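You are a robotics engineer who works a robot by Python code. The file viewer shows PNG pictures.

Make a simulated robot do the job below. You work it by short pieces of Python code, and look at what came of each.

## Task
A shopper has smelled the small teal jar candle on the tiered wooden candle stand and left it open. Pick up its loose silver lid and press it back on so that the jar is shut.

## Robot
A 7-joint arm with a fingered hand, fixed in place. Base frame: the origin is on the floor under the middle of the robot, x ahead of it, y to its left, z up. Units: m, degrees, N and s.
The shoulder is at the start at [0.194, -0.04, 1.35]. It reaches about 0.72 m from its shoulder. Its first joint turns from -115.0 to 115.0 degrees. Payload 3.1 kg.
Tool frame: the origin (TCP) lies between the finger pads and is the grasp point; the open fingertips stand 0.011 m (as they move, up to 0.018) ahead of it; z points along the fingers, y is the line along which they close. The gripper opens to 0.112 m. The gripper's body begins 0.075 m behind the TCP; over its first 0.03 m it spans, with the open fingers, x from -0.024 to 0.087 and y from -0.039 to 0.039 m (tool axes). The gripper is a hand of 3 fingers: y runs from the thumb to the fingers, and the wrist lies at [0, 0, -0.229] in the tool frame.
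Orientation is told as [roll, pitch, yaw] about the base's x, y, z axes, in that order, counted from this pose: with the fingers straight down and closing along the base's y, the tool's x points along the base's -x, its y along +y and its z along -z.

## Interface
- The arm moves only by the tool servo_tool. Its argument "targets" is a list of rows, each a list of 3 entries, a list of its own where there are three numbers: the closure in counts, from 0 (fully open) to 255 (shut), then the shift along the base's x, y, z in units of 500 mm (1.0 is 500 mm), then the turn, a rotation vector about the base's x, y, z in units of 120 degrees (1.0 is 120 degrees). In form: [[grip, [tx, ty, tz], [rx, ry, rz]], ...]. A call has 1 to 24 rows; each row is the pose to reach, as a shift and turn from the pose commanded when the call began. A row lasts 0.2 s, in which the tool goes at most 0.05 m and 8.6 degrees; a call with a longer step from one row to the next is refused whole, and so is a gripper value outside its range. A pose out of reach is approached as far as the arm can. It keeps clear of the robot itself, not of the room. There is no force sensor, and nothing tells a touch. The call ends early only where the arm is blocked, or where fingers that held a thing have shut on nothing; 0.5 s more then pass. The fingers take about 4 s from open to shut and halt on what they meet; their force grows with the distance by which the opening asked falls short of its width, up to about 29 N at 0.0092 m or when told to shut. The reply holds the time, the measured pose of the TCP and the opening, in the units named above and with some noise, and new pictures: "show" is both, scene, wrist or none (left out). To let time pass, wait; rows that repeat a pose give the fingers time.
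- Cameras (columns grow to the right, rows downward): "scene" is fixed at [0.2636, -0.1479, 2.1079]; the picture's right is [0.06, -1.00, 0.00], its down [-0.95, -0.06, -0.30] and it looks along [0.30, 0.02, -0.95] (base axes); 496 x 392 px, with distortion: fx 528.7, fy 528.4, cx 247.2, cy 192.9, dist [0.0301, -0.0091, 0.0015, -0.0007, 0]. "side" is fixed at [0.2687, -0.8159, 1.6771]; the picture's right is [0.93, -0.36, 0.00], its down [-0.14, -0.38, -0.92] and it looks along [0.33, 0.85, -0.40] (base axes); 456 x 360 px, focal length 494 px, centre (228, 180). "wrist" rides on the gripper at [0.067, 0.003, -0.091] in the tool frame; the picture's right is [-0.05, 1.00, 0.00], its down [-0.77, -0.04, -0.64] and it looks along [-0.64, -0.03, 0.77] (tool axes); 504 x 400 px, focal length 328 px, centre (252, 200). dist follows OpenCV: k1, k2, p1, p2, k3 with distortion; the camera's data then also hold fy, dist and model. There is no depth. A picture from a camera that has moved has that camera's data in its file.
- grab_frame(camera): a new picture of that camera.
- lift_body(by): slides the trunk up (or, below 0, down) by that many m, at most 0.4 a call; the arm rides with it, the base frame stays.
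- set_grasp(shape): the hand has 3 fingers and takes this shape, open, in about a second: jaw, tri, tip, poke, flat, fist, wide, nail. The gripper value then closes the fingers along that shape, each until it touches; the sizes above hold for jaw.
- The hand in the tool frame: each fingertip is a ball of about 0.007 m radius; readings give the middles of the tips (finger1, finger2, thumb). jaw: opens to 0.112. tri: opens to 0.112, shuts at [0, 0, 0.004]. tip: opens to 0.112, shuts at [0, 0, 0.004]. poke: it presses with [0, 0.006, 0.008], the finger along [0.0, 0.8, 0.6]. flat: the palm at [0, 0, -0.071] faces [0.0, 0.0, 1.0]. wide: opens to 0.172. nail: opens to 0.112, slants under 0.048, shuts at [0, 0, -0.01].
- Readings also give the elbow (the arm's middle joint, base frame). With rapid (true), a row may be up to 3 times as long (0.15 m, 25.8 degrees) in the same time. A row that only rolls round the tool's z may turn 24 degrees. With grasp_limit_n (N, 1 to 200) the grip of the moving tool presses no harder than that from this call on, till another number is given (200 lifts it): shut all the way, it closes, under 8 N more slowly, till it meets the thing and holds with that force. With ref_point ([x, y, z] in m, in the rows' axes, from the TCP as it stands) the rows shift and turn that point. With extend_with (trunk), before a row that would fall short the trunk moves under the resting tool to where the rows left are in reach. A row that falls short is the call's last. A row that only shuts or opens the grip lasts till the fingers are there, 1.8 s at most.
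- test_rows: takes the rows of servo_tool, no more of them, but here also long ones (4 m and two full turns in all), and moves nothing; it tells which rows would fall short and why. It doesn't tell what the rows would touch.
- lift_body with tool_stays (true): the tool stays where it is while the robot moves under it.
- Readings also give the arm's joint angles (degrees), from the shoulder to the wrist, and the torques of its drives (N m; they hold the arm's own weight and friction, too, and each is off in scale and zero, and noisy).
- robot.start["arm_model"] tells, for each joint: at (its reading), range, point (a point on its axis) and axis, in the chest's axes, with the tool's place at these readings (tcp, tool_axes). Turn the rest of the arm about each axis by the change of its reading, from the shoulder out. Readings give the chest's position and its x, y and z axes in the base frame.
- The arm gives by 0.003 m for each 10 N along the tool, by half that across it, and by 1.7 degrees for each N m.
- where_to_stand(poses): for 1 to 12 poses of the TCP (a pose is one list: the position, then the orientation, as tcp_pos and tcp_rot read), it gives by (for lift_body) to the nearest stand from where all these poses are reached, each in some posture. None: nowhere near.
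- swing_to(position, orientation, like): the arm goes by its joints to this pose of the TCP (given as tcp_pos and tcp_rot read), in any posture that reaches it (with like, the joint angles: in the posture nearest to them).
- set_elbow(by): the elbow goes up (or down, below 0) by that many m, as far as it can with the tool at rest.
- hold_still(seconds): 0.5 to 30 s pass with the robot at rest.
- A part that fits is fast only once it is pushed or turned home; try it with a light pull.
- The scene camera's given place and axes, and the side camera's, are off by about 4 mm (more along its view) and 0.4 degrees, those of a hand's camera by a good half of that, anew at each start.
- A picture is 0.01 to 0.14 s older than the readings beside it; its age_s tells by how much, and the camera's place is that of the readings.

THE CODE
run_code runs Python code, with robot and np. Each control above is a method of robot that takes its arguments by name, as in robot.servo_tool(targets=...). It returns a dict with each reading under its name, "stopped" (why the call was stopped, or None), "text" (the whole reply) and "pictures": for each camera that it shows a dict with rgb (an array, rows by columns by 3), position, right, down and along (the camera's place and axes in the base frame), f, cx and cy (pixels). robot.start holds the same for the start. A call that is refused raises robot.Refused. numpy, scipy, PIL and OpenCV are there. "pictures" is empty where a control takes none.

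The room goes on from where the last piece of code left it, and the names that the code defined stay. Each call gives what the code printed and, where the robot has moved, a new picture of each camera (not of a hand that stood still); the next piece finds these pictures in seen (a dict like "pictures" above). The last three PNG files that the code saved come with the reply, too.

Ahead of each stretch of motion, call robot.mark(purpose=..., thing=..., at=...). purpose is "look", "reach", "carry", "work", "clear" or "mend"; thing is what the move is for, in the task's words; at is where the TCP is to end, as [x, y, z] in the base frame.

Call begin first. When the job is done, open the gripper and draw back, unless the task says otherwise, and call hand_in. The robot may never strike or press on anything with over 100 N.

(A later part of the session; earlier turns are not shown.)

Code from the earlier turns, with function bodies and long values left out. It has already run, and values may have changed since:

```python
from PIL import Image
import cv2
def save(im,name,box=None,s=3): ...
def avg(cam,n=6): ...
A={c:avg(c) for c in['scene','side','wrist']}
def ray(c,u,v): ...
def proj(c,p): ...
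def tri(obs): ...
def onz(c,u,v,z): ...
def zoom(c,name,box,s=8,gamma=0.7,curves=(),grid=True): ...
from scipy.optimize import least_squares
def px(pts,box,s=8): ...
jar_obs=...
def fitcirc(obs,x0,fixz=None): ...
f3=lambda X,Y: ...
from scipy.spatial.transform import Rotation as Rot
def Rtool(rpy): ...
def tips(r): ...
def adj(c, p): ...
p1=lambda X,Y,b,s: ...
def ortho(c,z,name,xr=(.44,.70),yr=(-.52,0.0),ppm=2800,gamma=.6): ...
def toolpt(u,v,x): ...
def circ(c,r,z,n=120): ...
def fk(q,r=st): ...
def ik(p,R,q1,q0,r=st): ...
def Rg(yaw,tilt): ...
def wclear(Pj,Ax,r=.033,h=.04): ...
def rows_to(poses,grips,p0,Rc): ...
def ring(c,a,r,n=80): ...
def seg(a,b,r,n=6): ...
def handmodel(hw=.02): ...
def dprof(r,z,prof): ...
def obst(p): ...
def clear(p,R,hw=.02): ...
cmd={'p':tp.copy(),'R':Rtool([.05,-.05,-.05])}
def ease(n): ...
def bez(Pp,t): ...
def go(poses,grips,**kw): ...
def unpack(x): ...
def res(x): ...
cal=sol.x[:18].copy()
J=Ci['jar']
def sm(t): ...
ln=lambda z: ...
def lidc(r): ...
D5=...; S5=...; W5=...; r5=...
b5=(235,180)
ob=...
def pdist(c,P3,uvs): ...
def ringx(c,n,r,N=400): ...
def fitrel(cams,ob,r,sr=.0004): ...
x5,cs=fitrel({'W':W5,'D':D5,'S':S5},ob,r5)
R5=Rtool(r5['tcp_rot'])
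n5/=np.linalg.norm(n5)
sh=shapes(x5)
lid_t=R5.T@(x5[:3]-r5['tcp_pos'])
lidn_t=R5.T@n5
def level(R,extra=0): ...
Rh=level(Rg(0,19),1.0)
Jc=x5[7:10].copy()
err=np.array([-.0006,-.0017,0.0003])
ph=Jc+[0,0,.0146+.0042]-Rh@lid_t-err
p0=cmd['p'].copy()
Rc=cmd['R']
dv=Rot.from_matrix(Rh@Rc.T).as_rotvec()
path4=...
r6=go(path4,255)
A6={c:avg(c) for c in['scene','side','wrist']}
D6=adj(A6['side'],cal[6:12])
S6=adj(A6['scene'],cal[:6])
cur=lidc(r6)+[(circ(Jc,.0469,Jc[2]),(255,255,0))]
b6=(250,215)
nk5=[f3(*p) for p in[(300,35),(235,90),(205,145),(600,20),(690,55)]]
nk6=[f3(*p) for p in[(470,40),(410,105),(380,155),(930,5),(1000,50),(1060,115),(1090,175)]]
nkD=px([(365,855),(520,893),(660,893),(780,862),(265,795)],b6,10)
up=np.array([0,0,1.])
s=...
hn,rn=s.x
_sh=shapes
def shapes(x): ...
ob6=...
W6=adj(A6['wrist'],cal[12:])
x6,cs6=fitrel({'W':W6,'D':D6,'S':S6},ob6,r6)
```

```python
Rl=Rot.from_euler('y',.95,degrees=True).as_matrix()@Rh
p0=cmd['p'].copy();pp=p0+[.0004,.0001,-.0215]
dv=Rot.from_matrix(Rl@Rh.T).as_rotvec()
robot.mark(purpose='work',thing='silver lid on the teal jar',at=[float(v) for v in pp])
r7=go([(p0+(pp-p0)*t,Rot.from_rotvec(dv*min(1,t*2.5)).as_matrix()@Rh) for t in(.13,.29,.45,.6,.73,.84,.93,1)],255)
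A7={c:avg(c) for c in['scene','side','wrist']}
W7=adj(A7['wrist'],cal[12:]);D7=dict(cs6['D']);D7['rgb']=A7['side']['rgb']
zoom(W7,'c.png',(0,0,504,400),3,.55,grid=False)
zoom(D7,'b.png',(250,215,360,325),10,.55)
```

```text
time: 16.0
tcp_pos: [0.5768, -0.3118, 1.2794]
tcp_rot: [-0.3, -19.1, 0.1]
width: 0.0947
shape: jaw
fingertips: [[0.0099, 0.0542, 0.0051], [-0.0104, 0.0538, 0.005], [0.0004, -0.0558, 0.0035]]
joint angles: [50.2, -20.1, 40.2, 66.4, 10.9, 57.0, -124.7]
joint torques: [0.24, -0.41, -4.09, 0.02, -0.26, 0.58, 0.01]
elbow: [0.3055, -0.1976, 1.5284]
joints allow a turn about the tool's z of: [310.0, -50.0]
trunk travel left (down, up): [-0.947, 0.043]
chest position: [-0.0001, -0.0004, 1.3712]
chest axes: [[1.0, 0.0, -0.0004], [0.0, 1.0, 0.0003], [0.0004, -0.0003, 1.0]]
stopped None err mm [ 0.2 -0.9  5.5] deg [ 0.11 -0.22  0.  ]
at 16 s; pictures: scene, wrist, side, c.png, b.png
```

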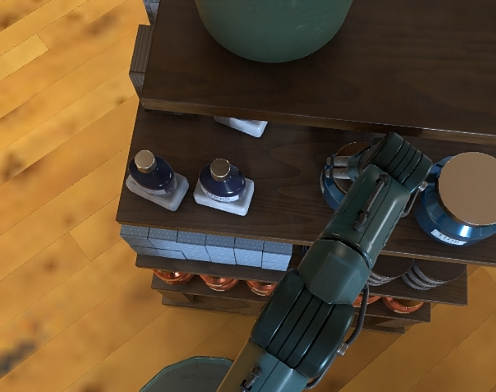

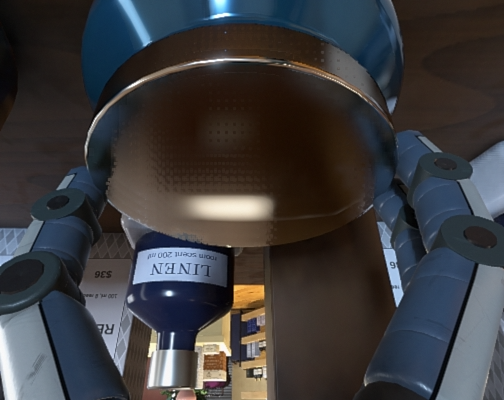

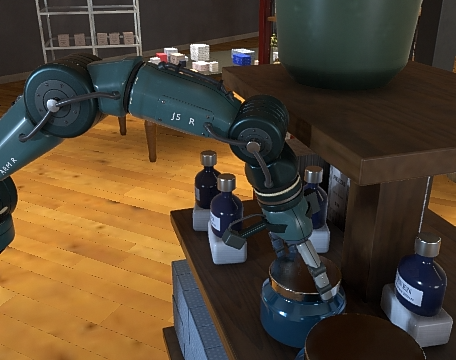

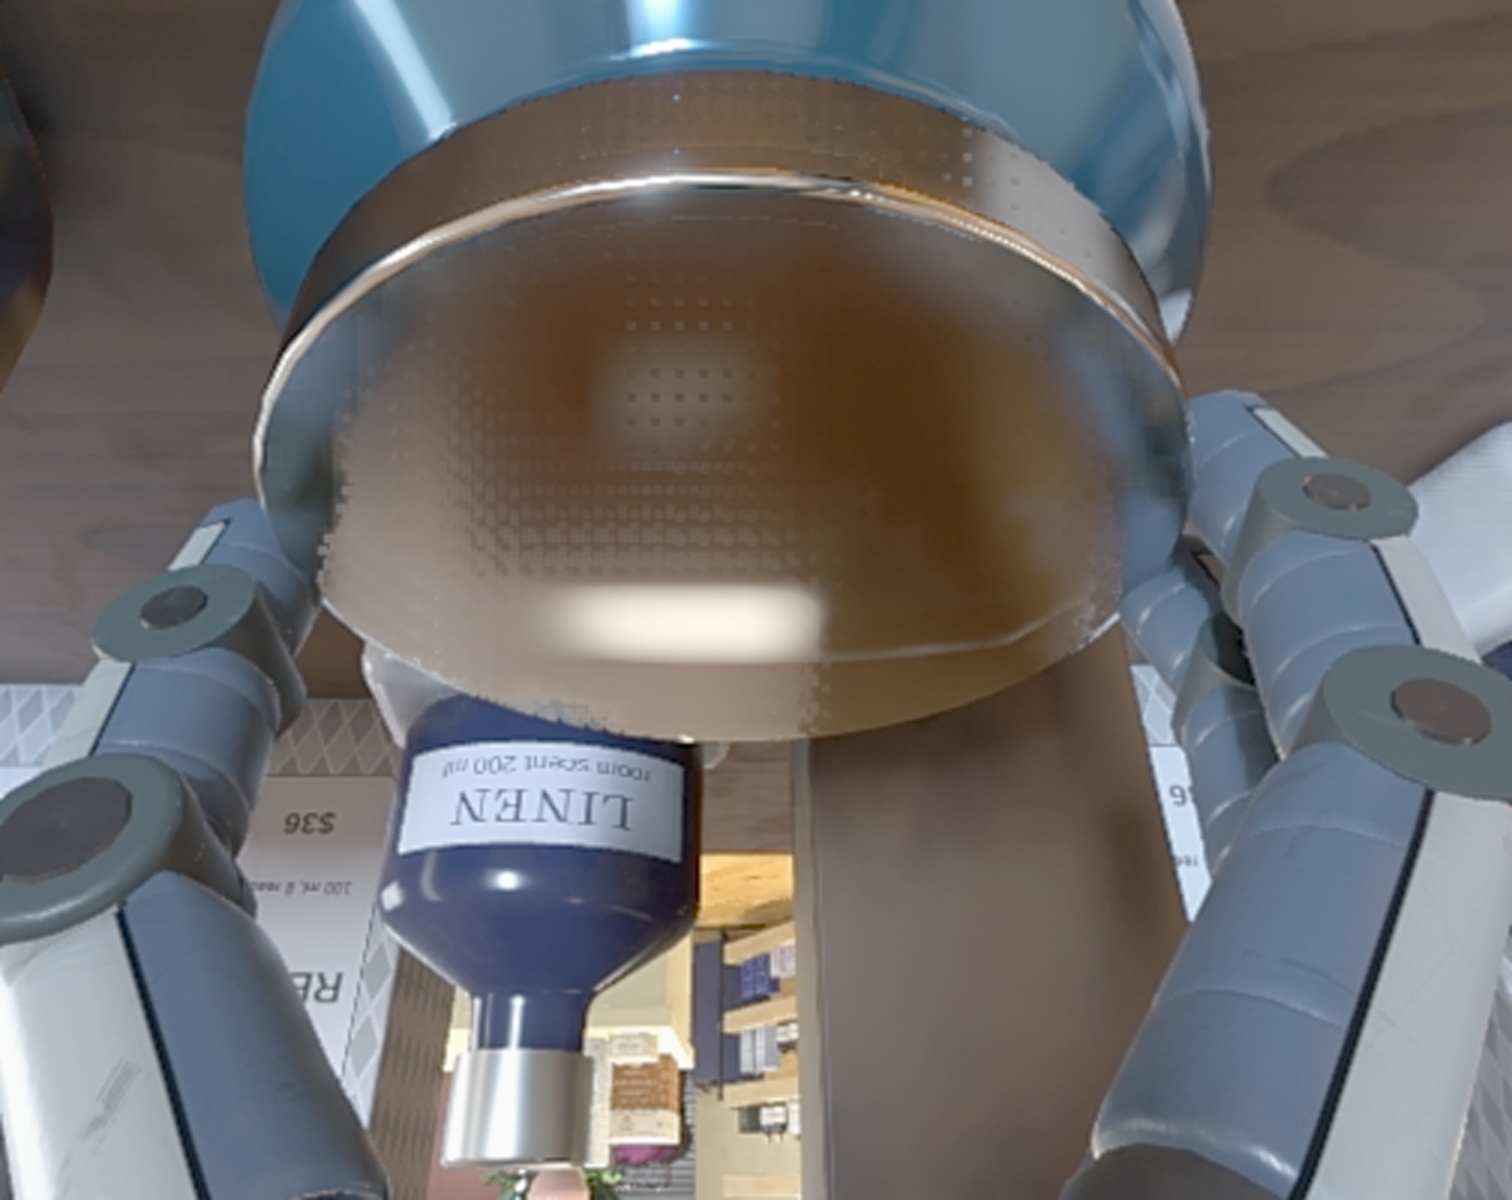

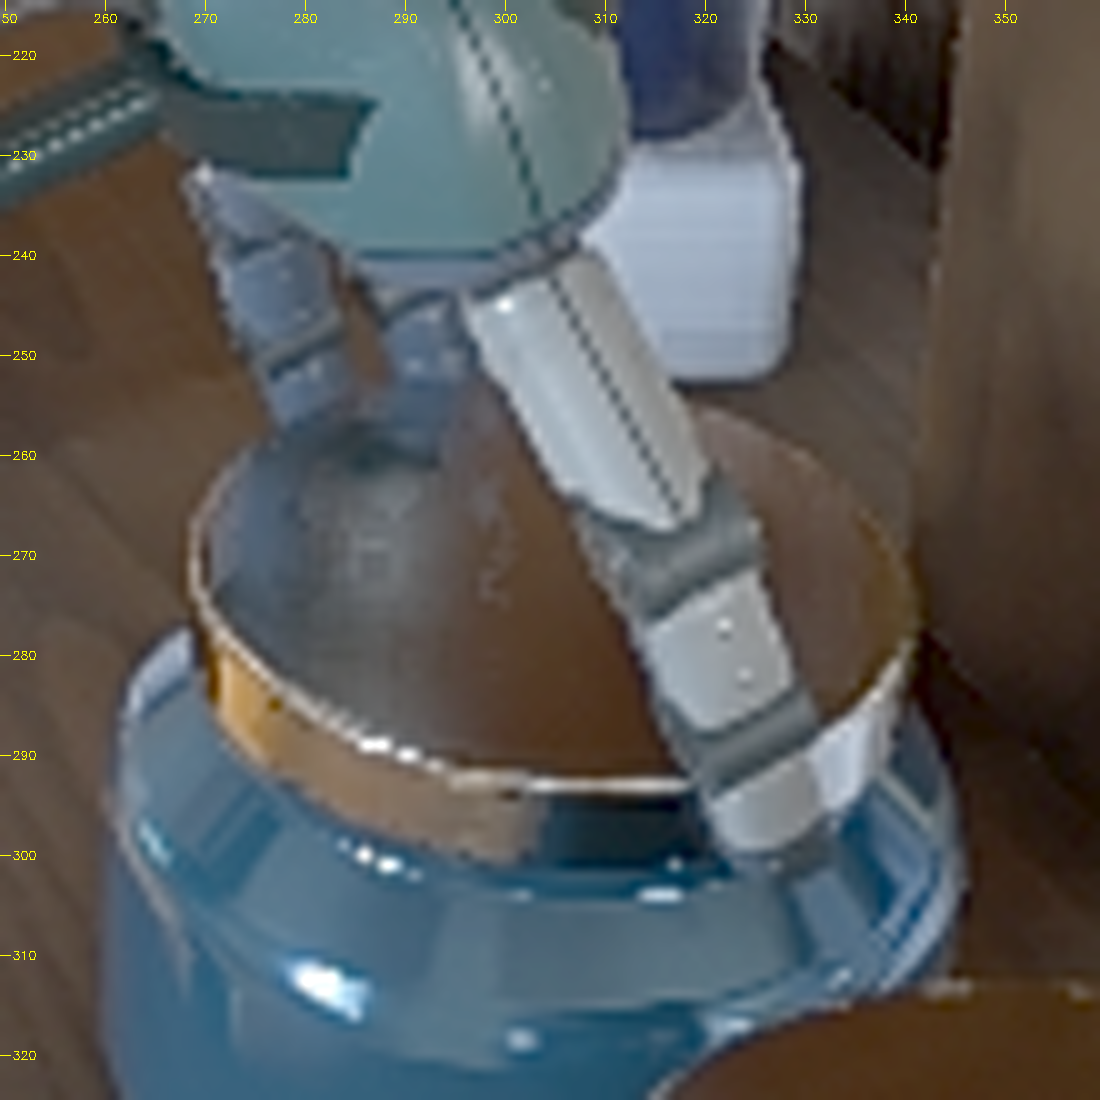

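```python
ob7={'W':{'bot':[f3(*p) for p in[(720,70),(600,84),(500,114),(420,155),(345,220),(860,86),(960,116),(1050,168),(1120,245)]],
 'top':[f3(*p) for p in[(330,610),(420,670),(560,724),(720,742),(860,731),(1070,650)]],
 'bev':[f3(*p) for p in[(1195,460),(252,450),(700,172),(550,191),(420,238),(325,308),(860,185),(1000,228),(1100,290)]]},
 'D':{'jar':jar_obs[1][1],'neck':nkD,
 'bot':px([(215,720),(290,785),(400,838),(500,862),(620,870),(700,865)],b6,10),
 'top':px([(225,485),(300,425),(730,415),(800,452),(865,505)],b6,10),
 'bev':px([(187,570),(240,672),(370,752),(530,792),(660,792),(880,700)],b6,10)}}
x7,cs7=fitrel({'W':W7,'D':D7},ob7,r7)
p0=cmd['p'].copy();pp=p0+[-.0008,0,-.005]
r8=go([(p0+(pp-p0)*t,Rl) for t in(.15,.45,.8,1)],255,grasp_limit_n=26)
A8={c:avg(c) for c in['scene','side','wrist']}
W8=adj(A8['wrist'],cal[12:]);D8=dict(cs7['D']);D8['rgb']=A8['side']['rgb']
sh=shapes(x7);cur=[(sh[k][::4],c) for k,c in[('bev',(255,0,255)),('bot',(0,255,0))]]
Wt=dict(cs7['W']);Wt['rgb']=A8['wrist']['rgb']
zoom(Wt,'c.png',(0,0,504,400),3,.55,cur,grid=False)
zoom(D8,'b.png',(250,215,360,325),10,.55,cur)
```

```text
lid [ 0.5774 -0.3124  1.2785] tilt [-0.38  0.48] r,h [0.0502 0.0141] jar [ 0.577  -0.3127  1.2757  0.0467] off [-0.6  0.3 -0.1  0.4 -0.1  0.1] rms 0.65
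jar-lid [-0.0004 -0.0002 -0.0028] +- [0.0011 0.0017 0.0014] tilt +- [0.21 0.24]
time: 16.9
tcp_pos: [0.5759, -0.3115, 1.2781]
tcp_rot: [-0.4, -19.3, 0.2]
width: 0.0925
shape: jaw
fingertips: [[0.0097, 0.053, 0.0044], [-0.0104, 0.0538, 0.005], [0.0004, -0.0558, 0.0035]]
joint angles: [50.4, -20.4, 40.0, 67.2, 11.1, 56.2, -125.0]
joint torques: [1.07, -0.13, -0.68, 2.44, -0.57, 1.52, -0.01]
elbow: [0.3035, -0.1971, 1.527]
joints allow a turn about the tool's z of: [310.0, -50.0]
trunk travel left (down, up): [-0.947, 0.043]
chest position: [-0.0, -0.0002, 1.3712]
chest axes: [[1.0, 0.0, -0.0004], [0.0, 1.0, 0.0001], [0.0004, -0.0001, 1.0]]
stopped None err mm [ 0.1 -0.6  9.2] deg [ 0.02 -0.42  0.07]
at 17 s; pictures: scene, wrist, side, c.png, b.png
```

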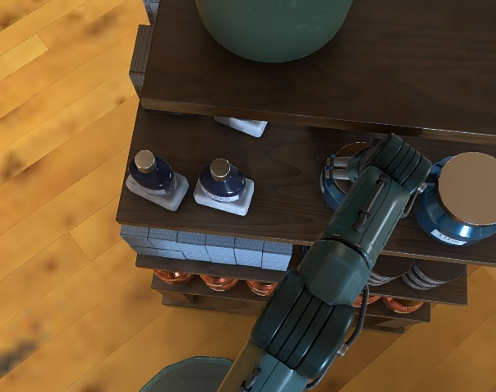

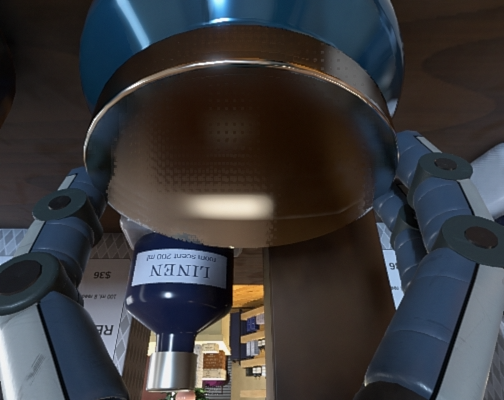

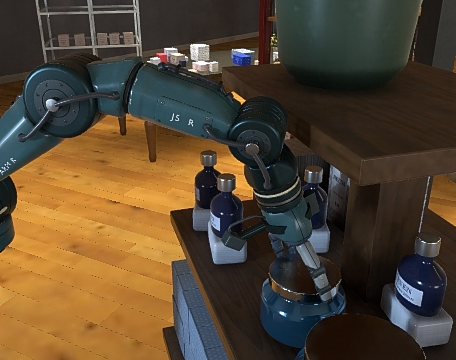

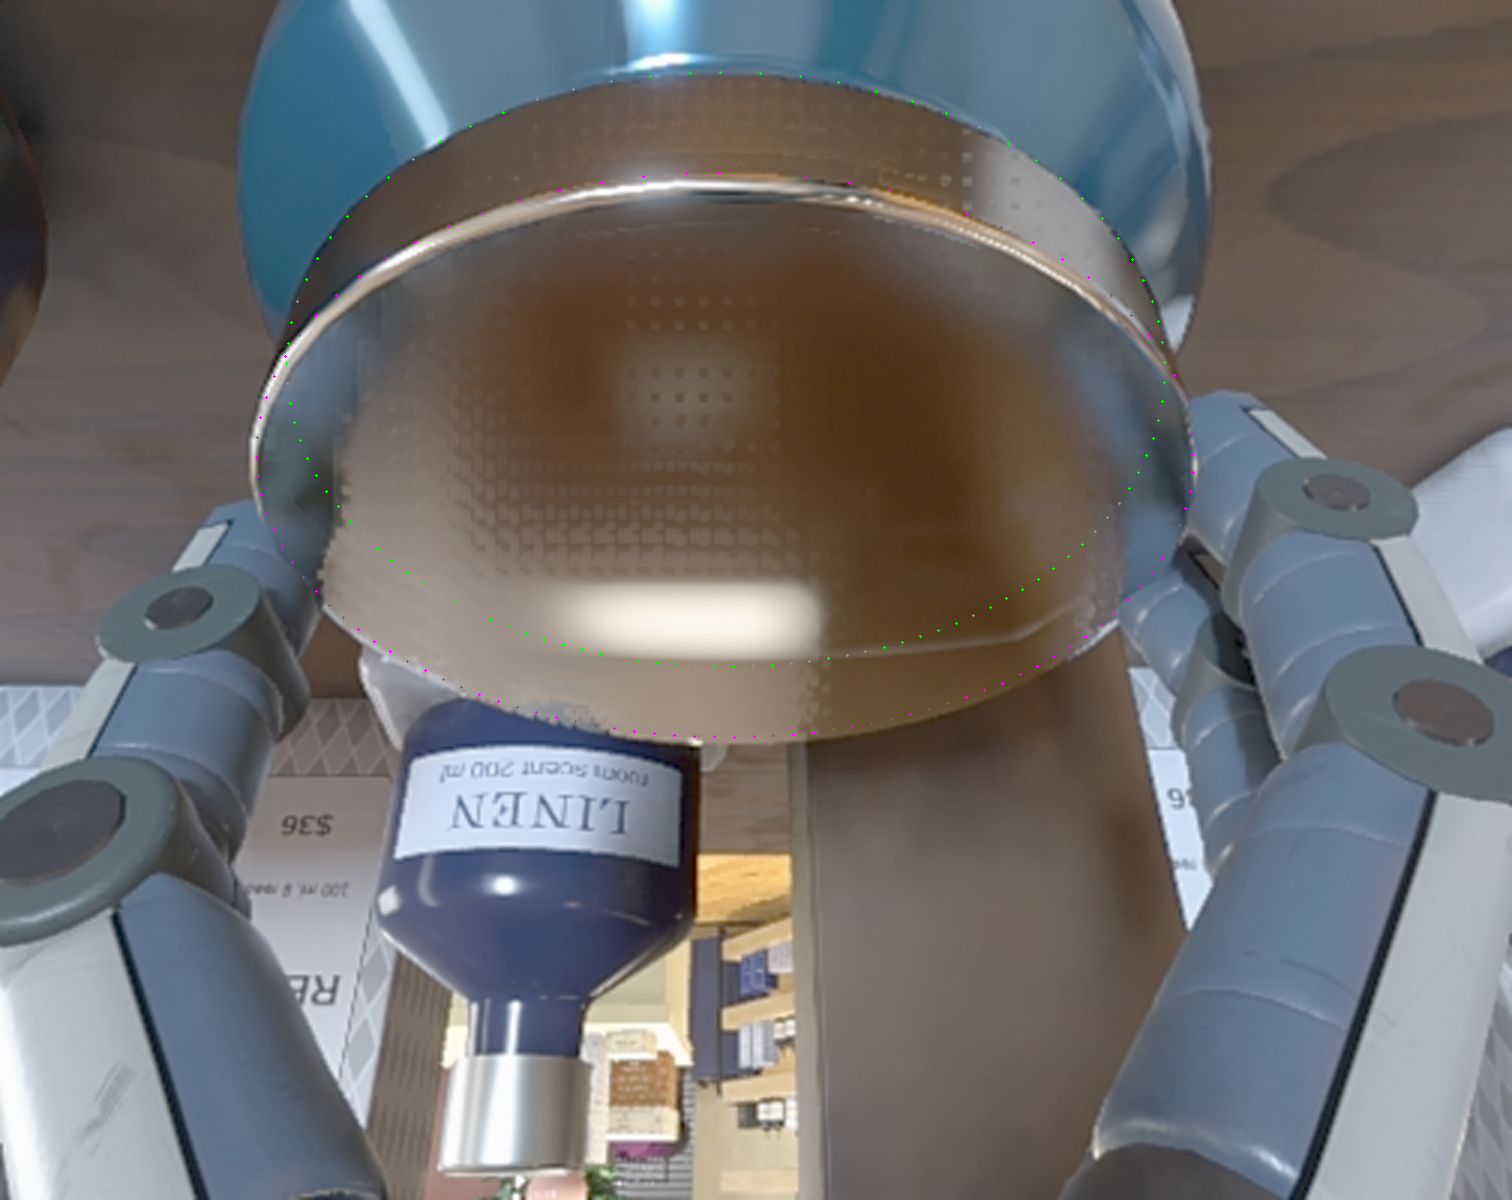

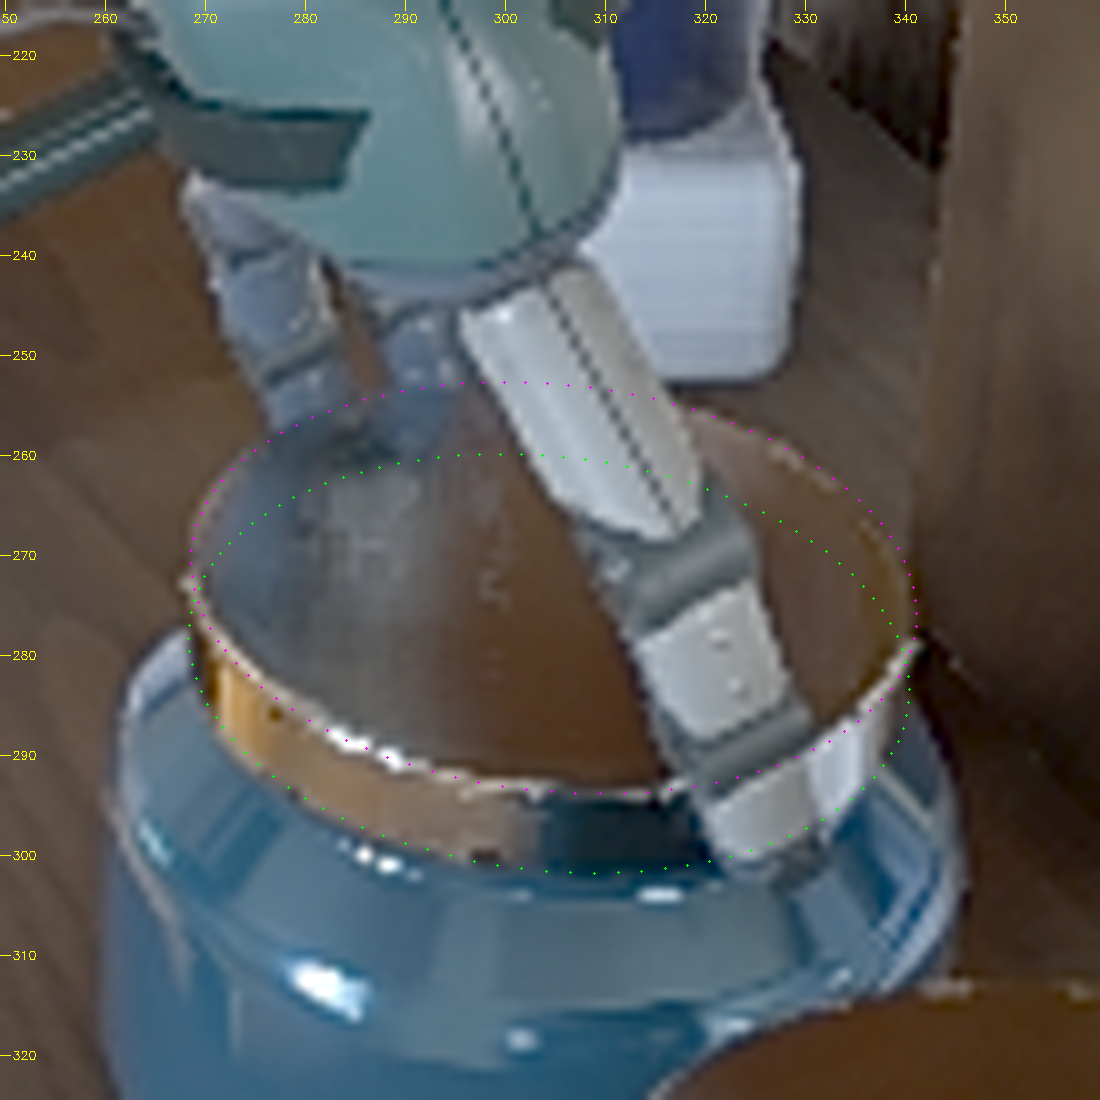

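```python
p0=cmd['p'].copy();pp=np.array([p0[0]+.0008,p0[1],1.2835])
robot.mark(purpose='work',thing='silver lid, light pull to check it holds',at=[float(v) for v in pp])
r9=go([(p0+(pp-p0)*t,Rl) for t in(.3,.6,.8,.92,1)],255)
A9={c:avg(c) for c in['scene','side','wrist']}
W9=adj(A9['wrist'],cal[12:]);D9=dict(cs7['D']);D9['rgb']=A9['side']['rgb']
Wt=dict(cs7['W']);Wt['rgb']=A9['wrist']['rgb']
zoom(Wt,'c.png',(0,0,504,400),3,.55,cur,grid=False)
zoom(D9,'b.png',(250,215,360,355),9,.55,cur+[(sh['neck'][::4],(255,255,0))])
def shift(a,b,box):
    g=lambda im:cv2.cvtColor(im[box[1]:box[3],box[0]:box[2]],cv2.COLOR_RGB2GRAY).astype(np.float32)
    M=np.eye(2,3,dtype=np.float32);cc,M=cv2.findTransformECC(g(a),g(b),M,cv2.MOTION_TRANSLATION,(3,100,1e-6),None,1);return M[:,2].round(2),round(cc,3)
for nm,B in(('7',A7),('8',A8),('9',A9)):
    print(nm,'jar',shift(A['side']['rgb'],B['side']['rgb'],(255,306,300,345)),'lid',shift(A8['side']['rgb'],B['side']['rgb'],(275,280,315,297)))
```

```text
time: 18.4
tcp_pos: [0.5754, -0.3131, 1.2841]
tcp_rot: [-0.4, -18.7, 0.1]
width: 0.0919
shape: jaw
fingertips: [[0.0097, 0.053, 0.0044], [-0.0102, 0.0518, 0.0057], [0.0004, -0.0558, 0.0035]]
joint angles: [50.0, -19.7, 39.7, 65.6, 10.6, 58.5, -124.5]
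joint torques: [-0.43, 0.19, -8.61, -3.76, 0.09, -0.09, 0.0]
elbow: [0.3054, -0.1953, 1.529]
joints allow a turn about the tool's z of: [310.0, -50.0]
trunk travel left (down, up): [-0.947, 0.043]
chest position: [0.0012, -0.0023, 1.3699]
chest axes: [[1.0, -0.0001, -0.0014], [0.0001, 1.0, 0.0009], [0.0014, -0.0009, 1.0]]
stopped None err mm [-1.2 -2.2  0.6] deg [ 0.02  0.18 -0.03]
7 jar (array([-0.  ,  0.01], dtype=float32), 0.999) lid (array([ 1.54, -0.19], dtype=float32), 0.851)
8 jar (array([-0.01,  0.02], dtype=float32), 0.999) lid (array([ 0., -0.], dtype=float32), 1.0)
9 jar (array([0.13, 0.25], dtype=float32), 0.985) lid (array([ 0.01, -3.09], dtype=float32), 0.85)
at 18 s; pictures: scene, wrist, side, c.png, b.png
```

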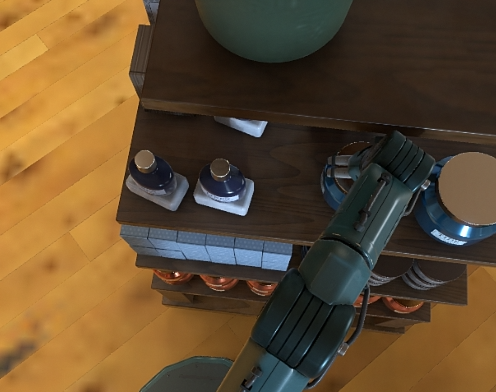

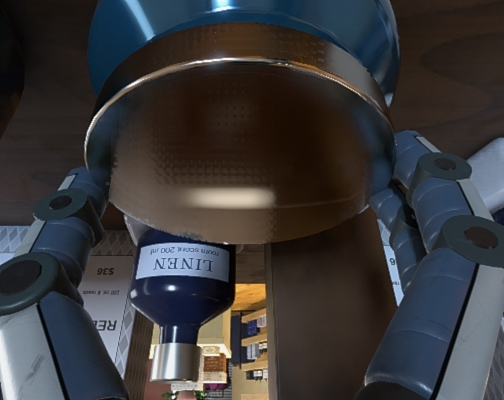

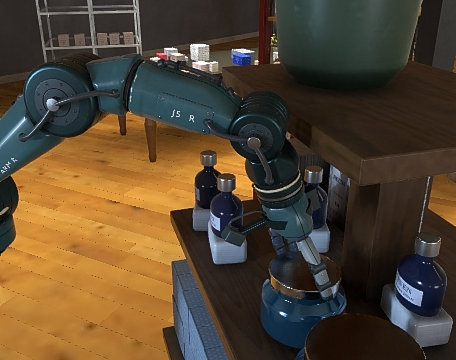

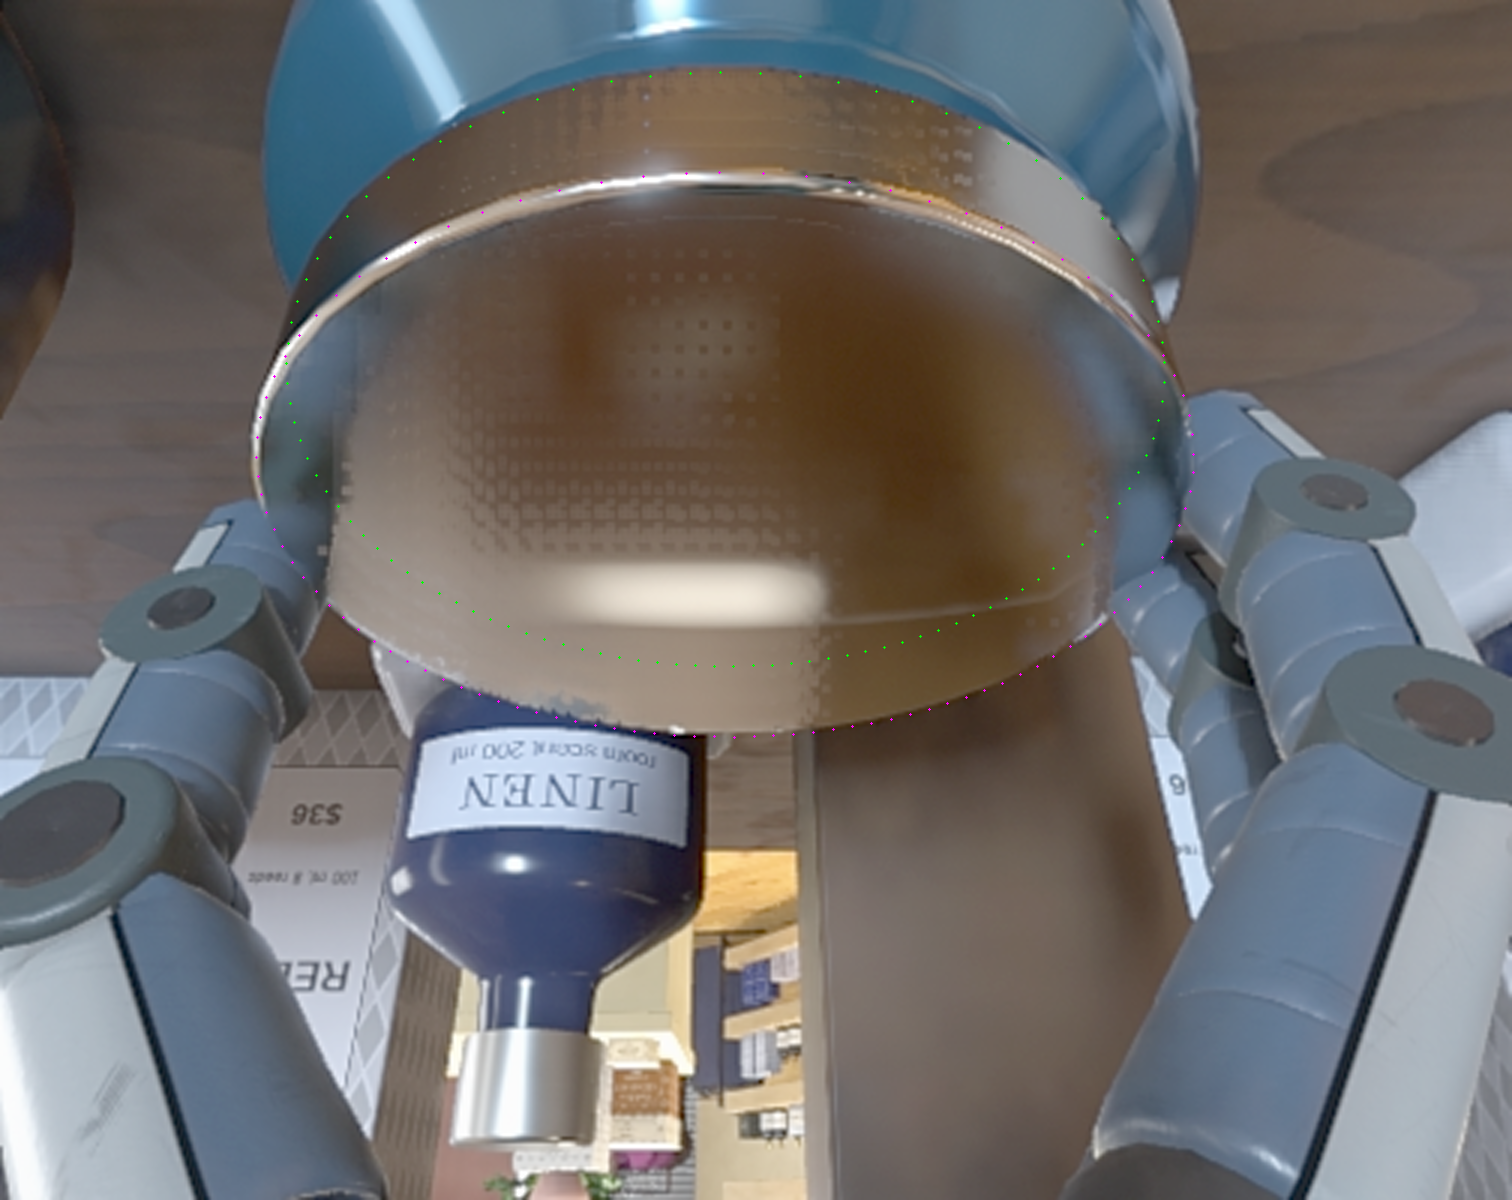

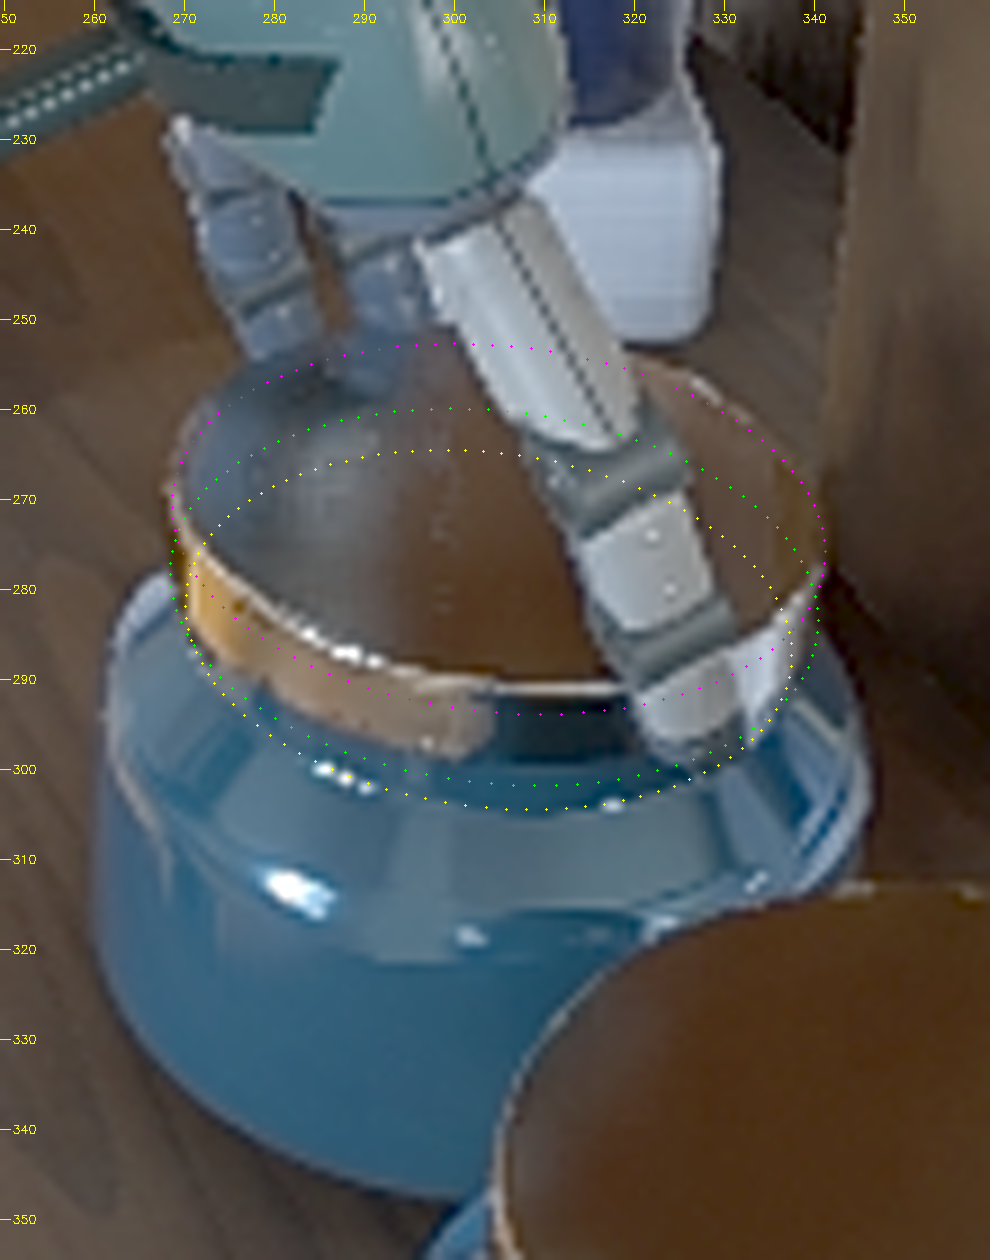

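```python
ob9={'W':{'bot':[f3(*p) for p in[(720,65),(600,78),(500,108),(420,146),(340,212),(860,80),(960,112),(1050,163),(1115,236)]],
 'top':[f3(*p) for p in[(330,603),(420,663),(560,716),(720,734),(860,724),(1075,642)]],
 'bev':[f3(*p) for p in[(1192,460),(252,450),(700,171),(550,188),(420,234),(325,303),(860,184),(1000,228),(1100,292)]]},
 'D':{'jar':[(u+.15,v+.25) for u,v in jar_obs[1][1]],
 'bot':px([(200,628),(265,683),(360,733),(450,757),(560,765),(630,762)],b6,9),
 'top':px([(200,410),(265,357),(660,362),(715,388),(780,440)],b6,9),
 'bev':px([(164,487),(215,578),(345,660),(490,692),(600,695),(800,615)],b6,9)}}
x9,cs9=fitrel({'W':W9,'D':D9},ob9,r9)
print('jar scene',[shift(A7['scene']['rgb'],B['scene']['rgb'],(314,178,333,208)) for B in(A8,A9)])
print('jar side R',[shift(A7['side']['rgb'],B['side']['rgb'],(338,295,350,311)) for B in(A8,A9)])
print('jar side L',[shift(A7['side']['rgb'],B['side']['rgb'],(255,300,280,345)) for B in(A8,A9)])
R9=Rtool(r9['tcp_rot']);n9=np.r_[x9[3:5],1];n9/=np.linalg.norm(n9)
print(R9.T@(x9[:3]-r9['tcp_pos']),R9.T@n9,lid_t,lidn_t)
ims=[cv2.resize((255*(B['wrist']['rgb'][0:110,70:420]/255.)**.6).astype(np.uint8),None,fx=4,fy=4,interpolation=cv2.INTER_CUBIC) for B in(A7,A8,A9)]
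Image.fromarray(np.vstack(ims)).save('a.png')
```

```text
lid [ 0.5763 -0.314   1.2829] tilt [0.99 0.03] r,h [0.0503 0.0142] jar [ 0.5771 -0.3129  1.2749  0.0467] off [ 0.2  0.4  0.7 -0.3 -0.1 -0.4] rms 0.72
jar-lid [ 0.0008  0.0011 -0.008 ] +- [0.0012 0.0019 0.0015] tilt +- [0.2  0.23]
jar scene [(array([0.02, 0.01], dtype=float32), 0.994), (array([0.4 , 0.03], dtype=float32), 0.902)]
jar side R [(array([-0.02, -0.01], dtype=float32), 0.999), (array([0.44, 0.09], dtype=float32), 0.955)]
jar side L [(array([-0.01,  0.06], dtype=float32), 0.998), (array([0.08, 0.2 ], dtype=float32), 0.969)]
[-0.00044289 -0.00090266  0.00144562] [-0.33688123 -0.0061445  -0.9415271 ] [-0.00056681  0.0008585   0.00197929] [-0.32275721 -0.0069033  -0.94645662]
at 18 s; pictures: a.png
```

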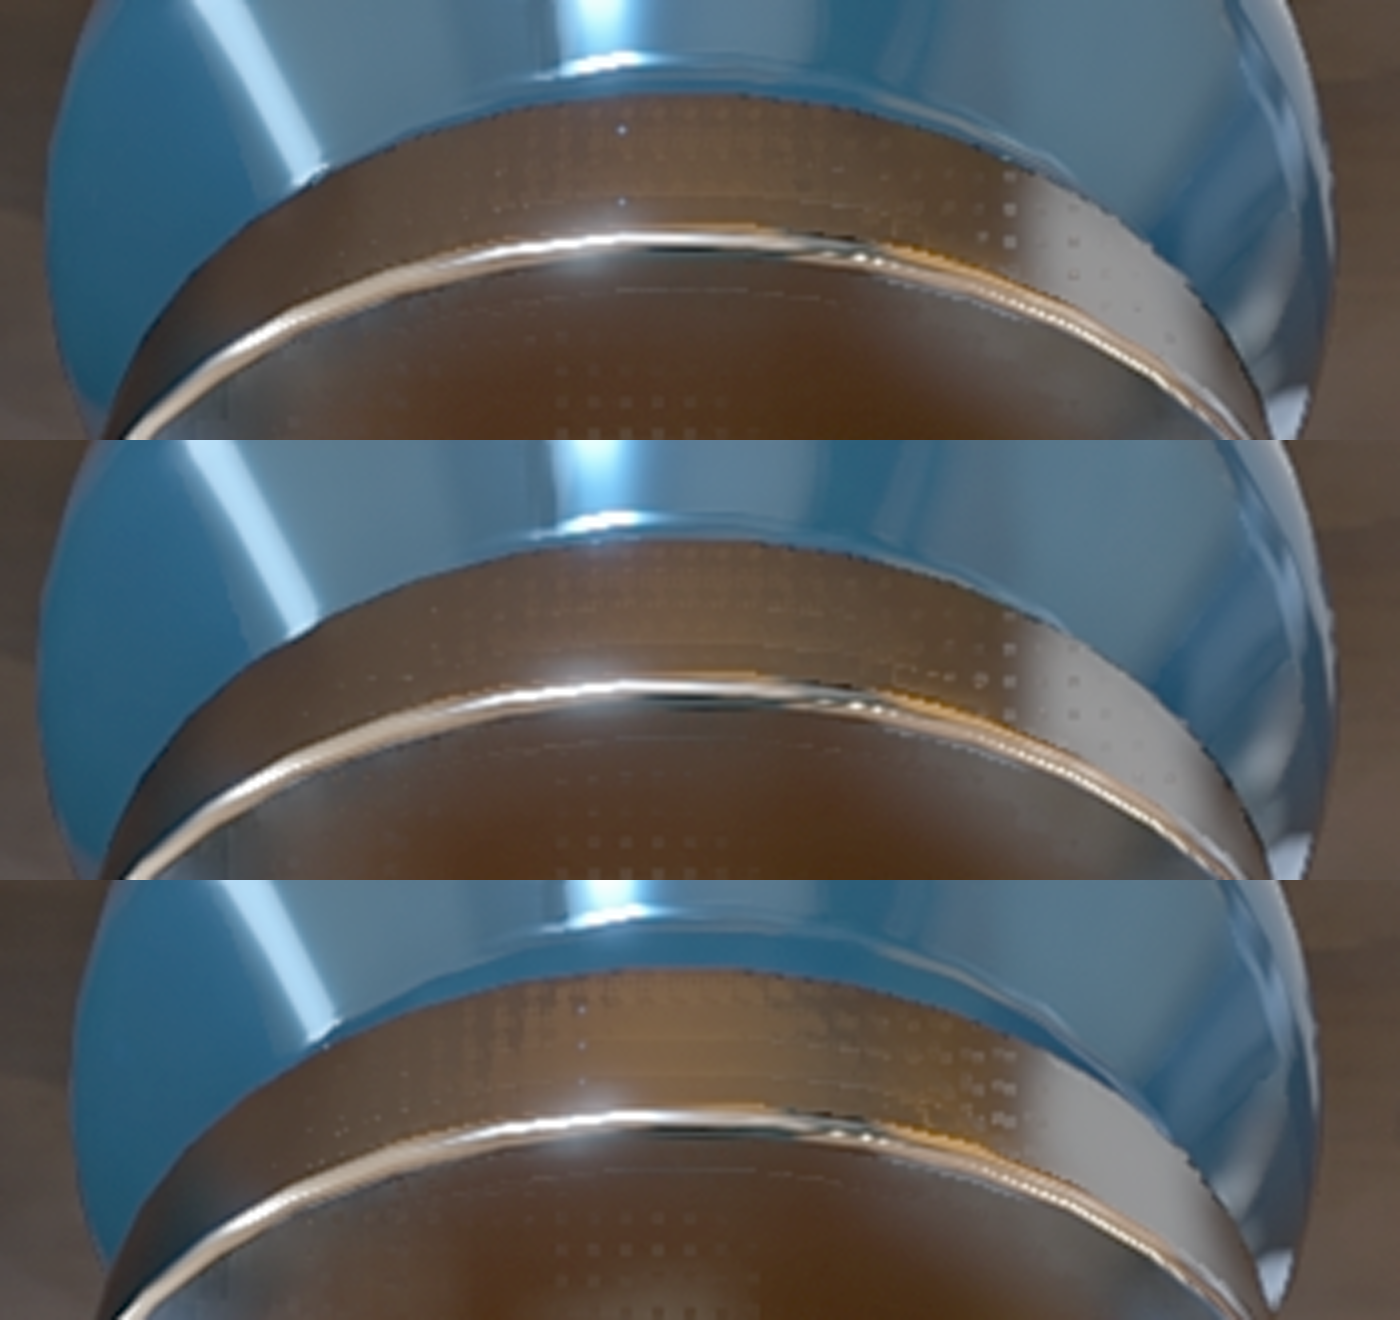

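```python
def strip(cam,box,Bs,s,name,g=.6,h=True):
    ims=[cv2.resize((255*(B[cam]['rgb'][box[1]:box[3],box[0]:box[2]]/255.)**g).astype(np.uint8),None,fx=s,fy=s,interpolation=cv2.INTER_CUBIC) for B in Bs]
    Image.fromarray(np.hstack(ims) if h else np.vstack(ims)).save(name)
strip('scene',(312,135,352,215),(A7,A8,A9),12,'a.png')
strip('side',(254,272,350,330),(A7,A8,A9),8,'b.png',h=False)
strip('wrist',(360,0,420,130),(A6,A7,A8,A9),6,'c.png')
```

```text
at 18 s; pictures: a.png, b.png, c.png
```

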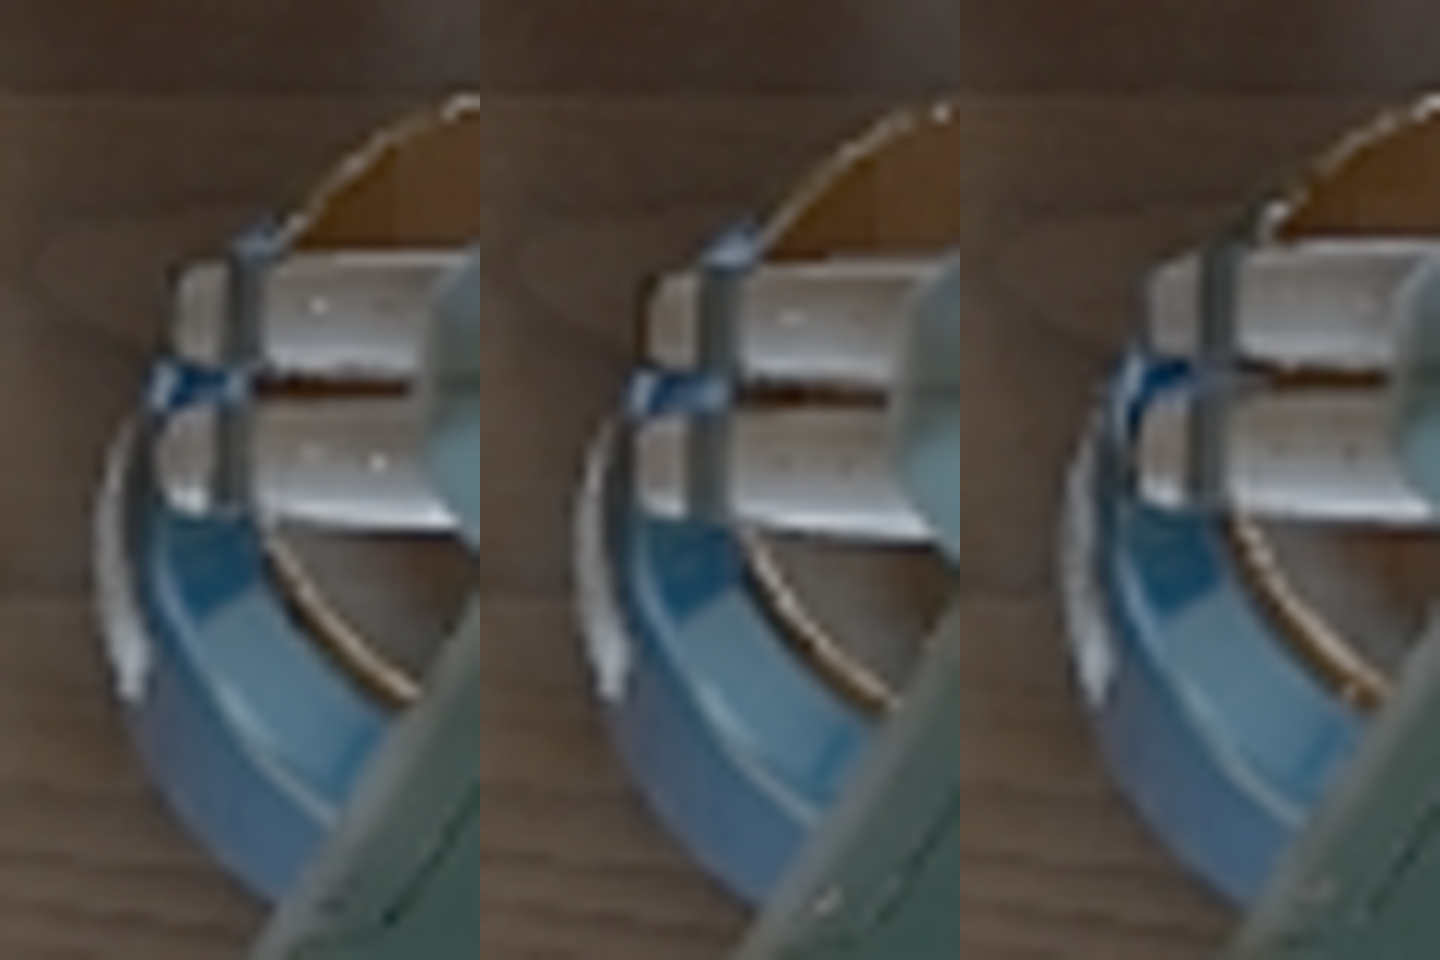

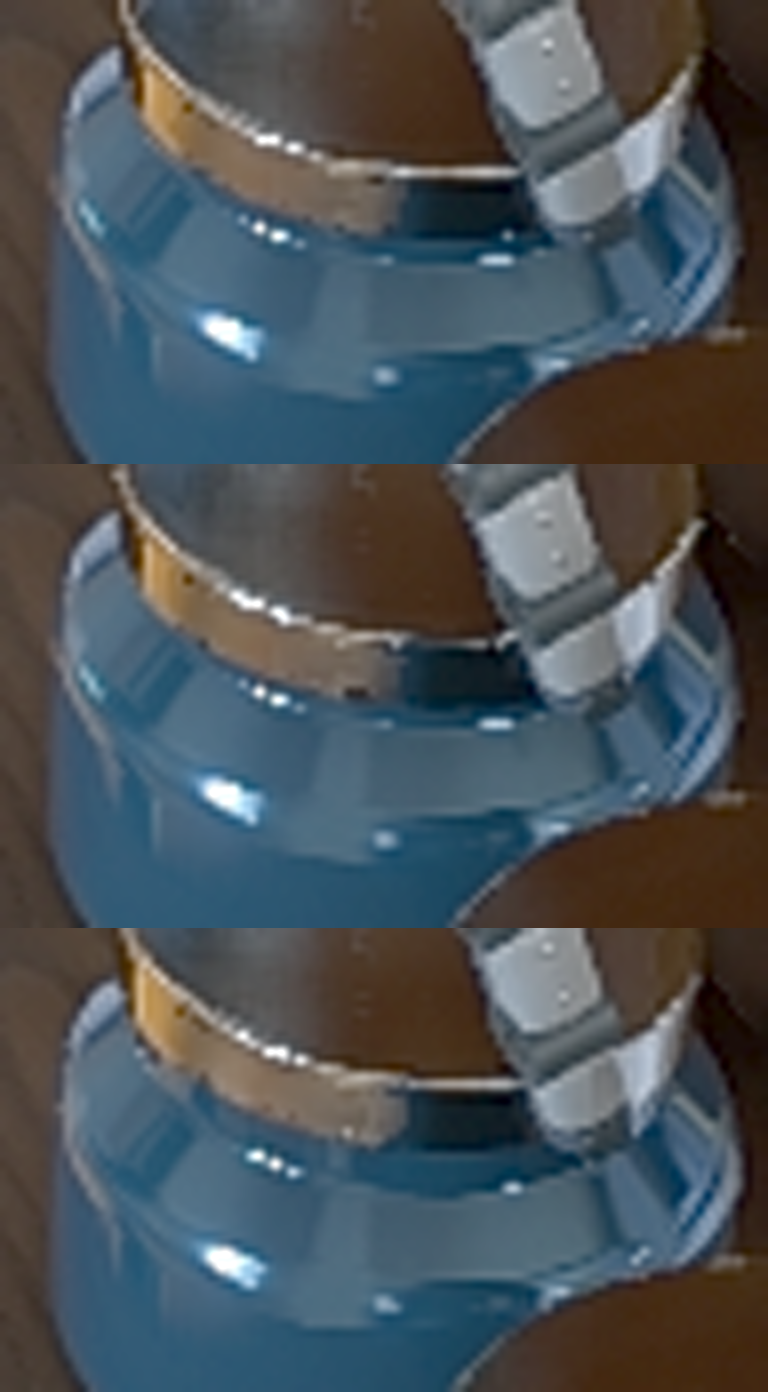

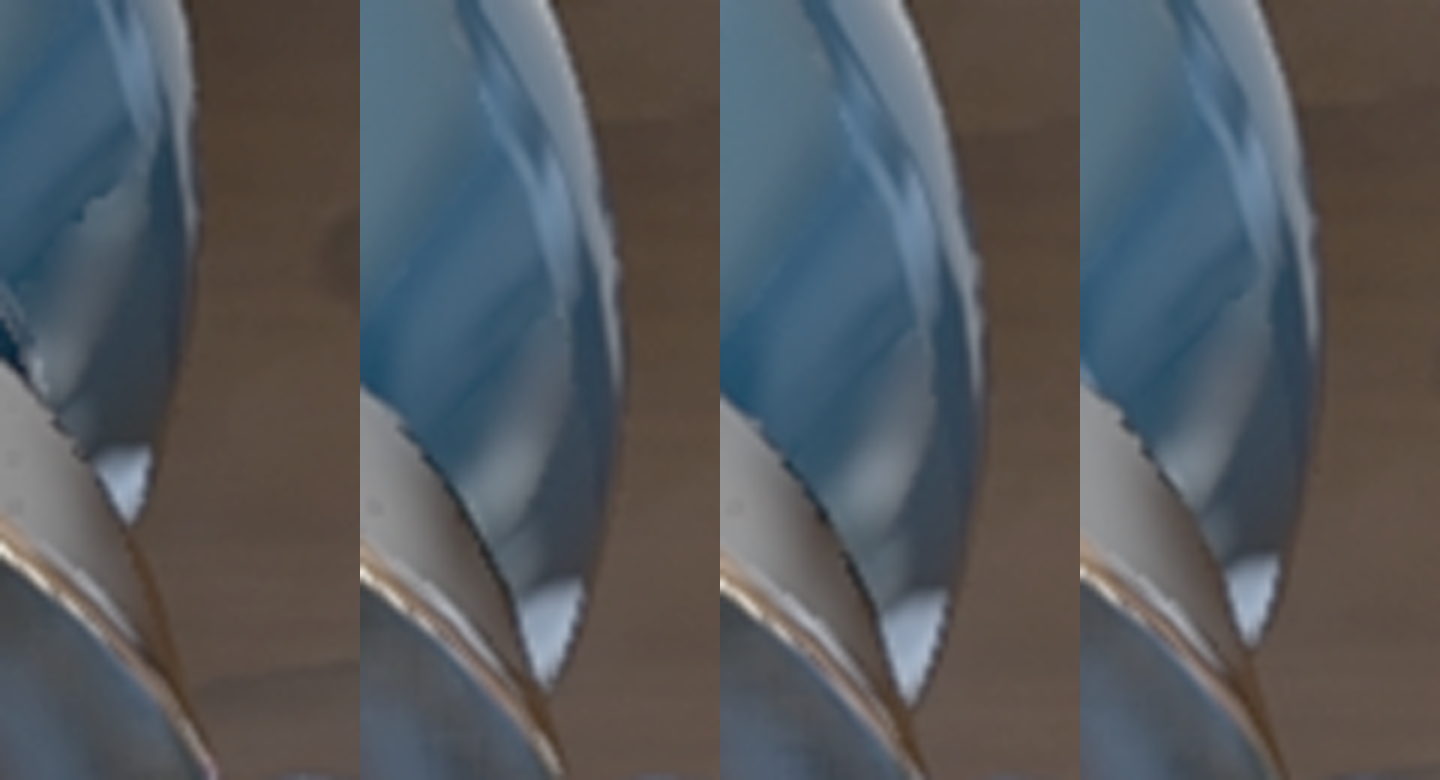

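```python
Ry=lambda a:Rot.from_euler('y',-a,degrees=True).as_matrix()
p0=cmd['p'].copy();xy=[.5765,-.3110]
zs=[1.289,1.297,1.3025,1.3035,1.299,1.293,1.288,1.2835,1.2795,1.2755,1.2715,1.268,1.266,1.2655]
ts=[.6,1.3,1.8,1.9,1.6,1.2,.9,.8,.75,.7,.6,.5,.45,.45]
path=[(np.array([*xy,z]),Ry(t)@Rl) for z,t in zip(zs,ts)]
print([round(float(clear(p+[-.001,-.0017,.0007],R)['palm-top']),4) for p,R in path])
robot.mark(purpose='work',thing='silver lid on the teal jar',at=[*xy,1.278])
r10=go(path,255)
A10={c:avg(c) for c in['scene','side','wrist']}
strip('wrist',(70,0,420,110),(A8,A10),4,'a.png',h=False)
strip('side',(254,245,350,320),(A8,A10),8,'b.png')
print('jar',shift(A9['side']['rgb'],A10['side']['rgb'],(255,306,300,345)),shift(A9['scene']['rgb'],A10['scene']['rgb'],(314,182,330,208)))
```

```text
[0.0069, 0.0064, 0.006, 0.006, 0.0065, 0.0079, 0.0082, 0.0093, 0.0108, 0.0119, 0.0127, 0.0135, 0.0142, 0.0144]
time: 21.3
tcp_pos: [0.5752, -0.3112, 1.2769]
tcp_rot: [-0.4, -20.3, 0.2]
width: 0.0911
shape: jaw
fingertips: [[0.0097, 0.053, 0.0044], [-0.0102, 0.0518, 0.0057], [-0.0003, -0.0564, 0.0032]]
joint angles: [50.8, -20.6, 39.7, 68.4, 11.8, 54.7, -125.6]
joint torques: [-0.19, 0.42, 2.06, 3.62, -0.78, 1.95, 0.08]
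elbow: [0.3003, -0.1944, 1.5295]
joints allow a turn about the tool's z of: [310.0, -50.0]
trunk travel left (down, up): [-0.947, 0.043]
chest position: [-0.0002, -0.0003, 1.3697]
chest axes: [[1.0, 0.0, 0.0001], [0.0, 1.0, -0.0001], [-0.0001, 0.0001, 1.0]]
stopped None err mm [-1.3 -0.2 11.4] deg [ 0.02 -0.97  0.07]
jar (array([-0.01,  0.01], dtype=float32), 0.999) (array([-0.03, -0.05], dtype=float32), 0.997)
at 21 s; pictures: scene, wrist, side, a.png, b.png
```

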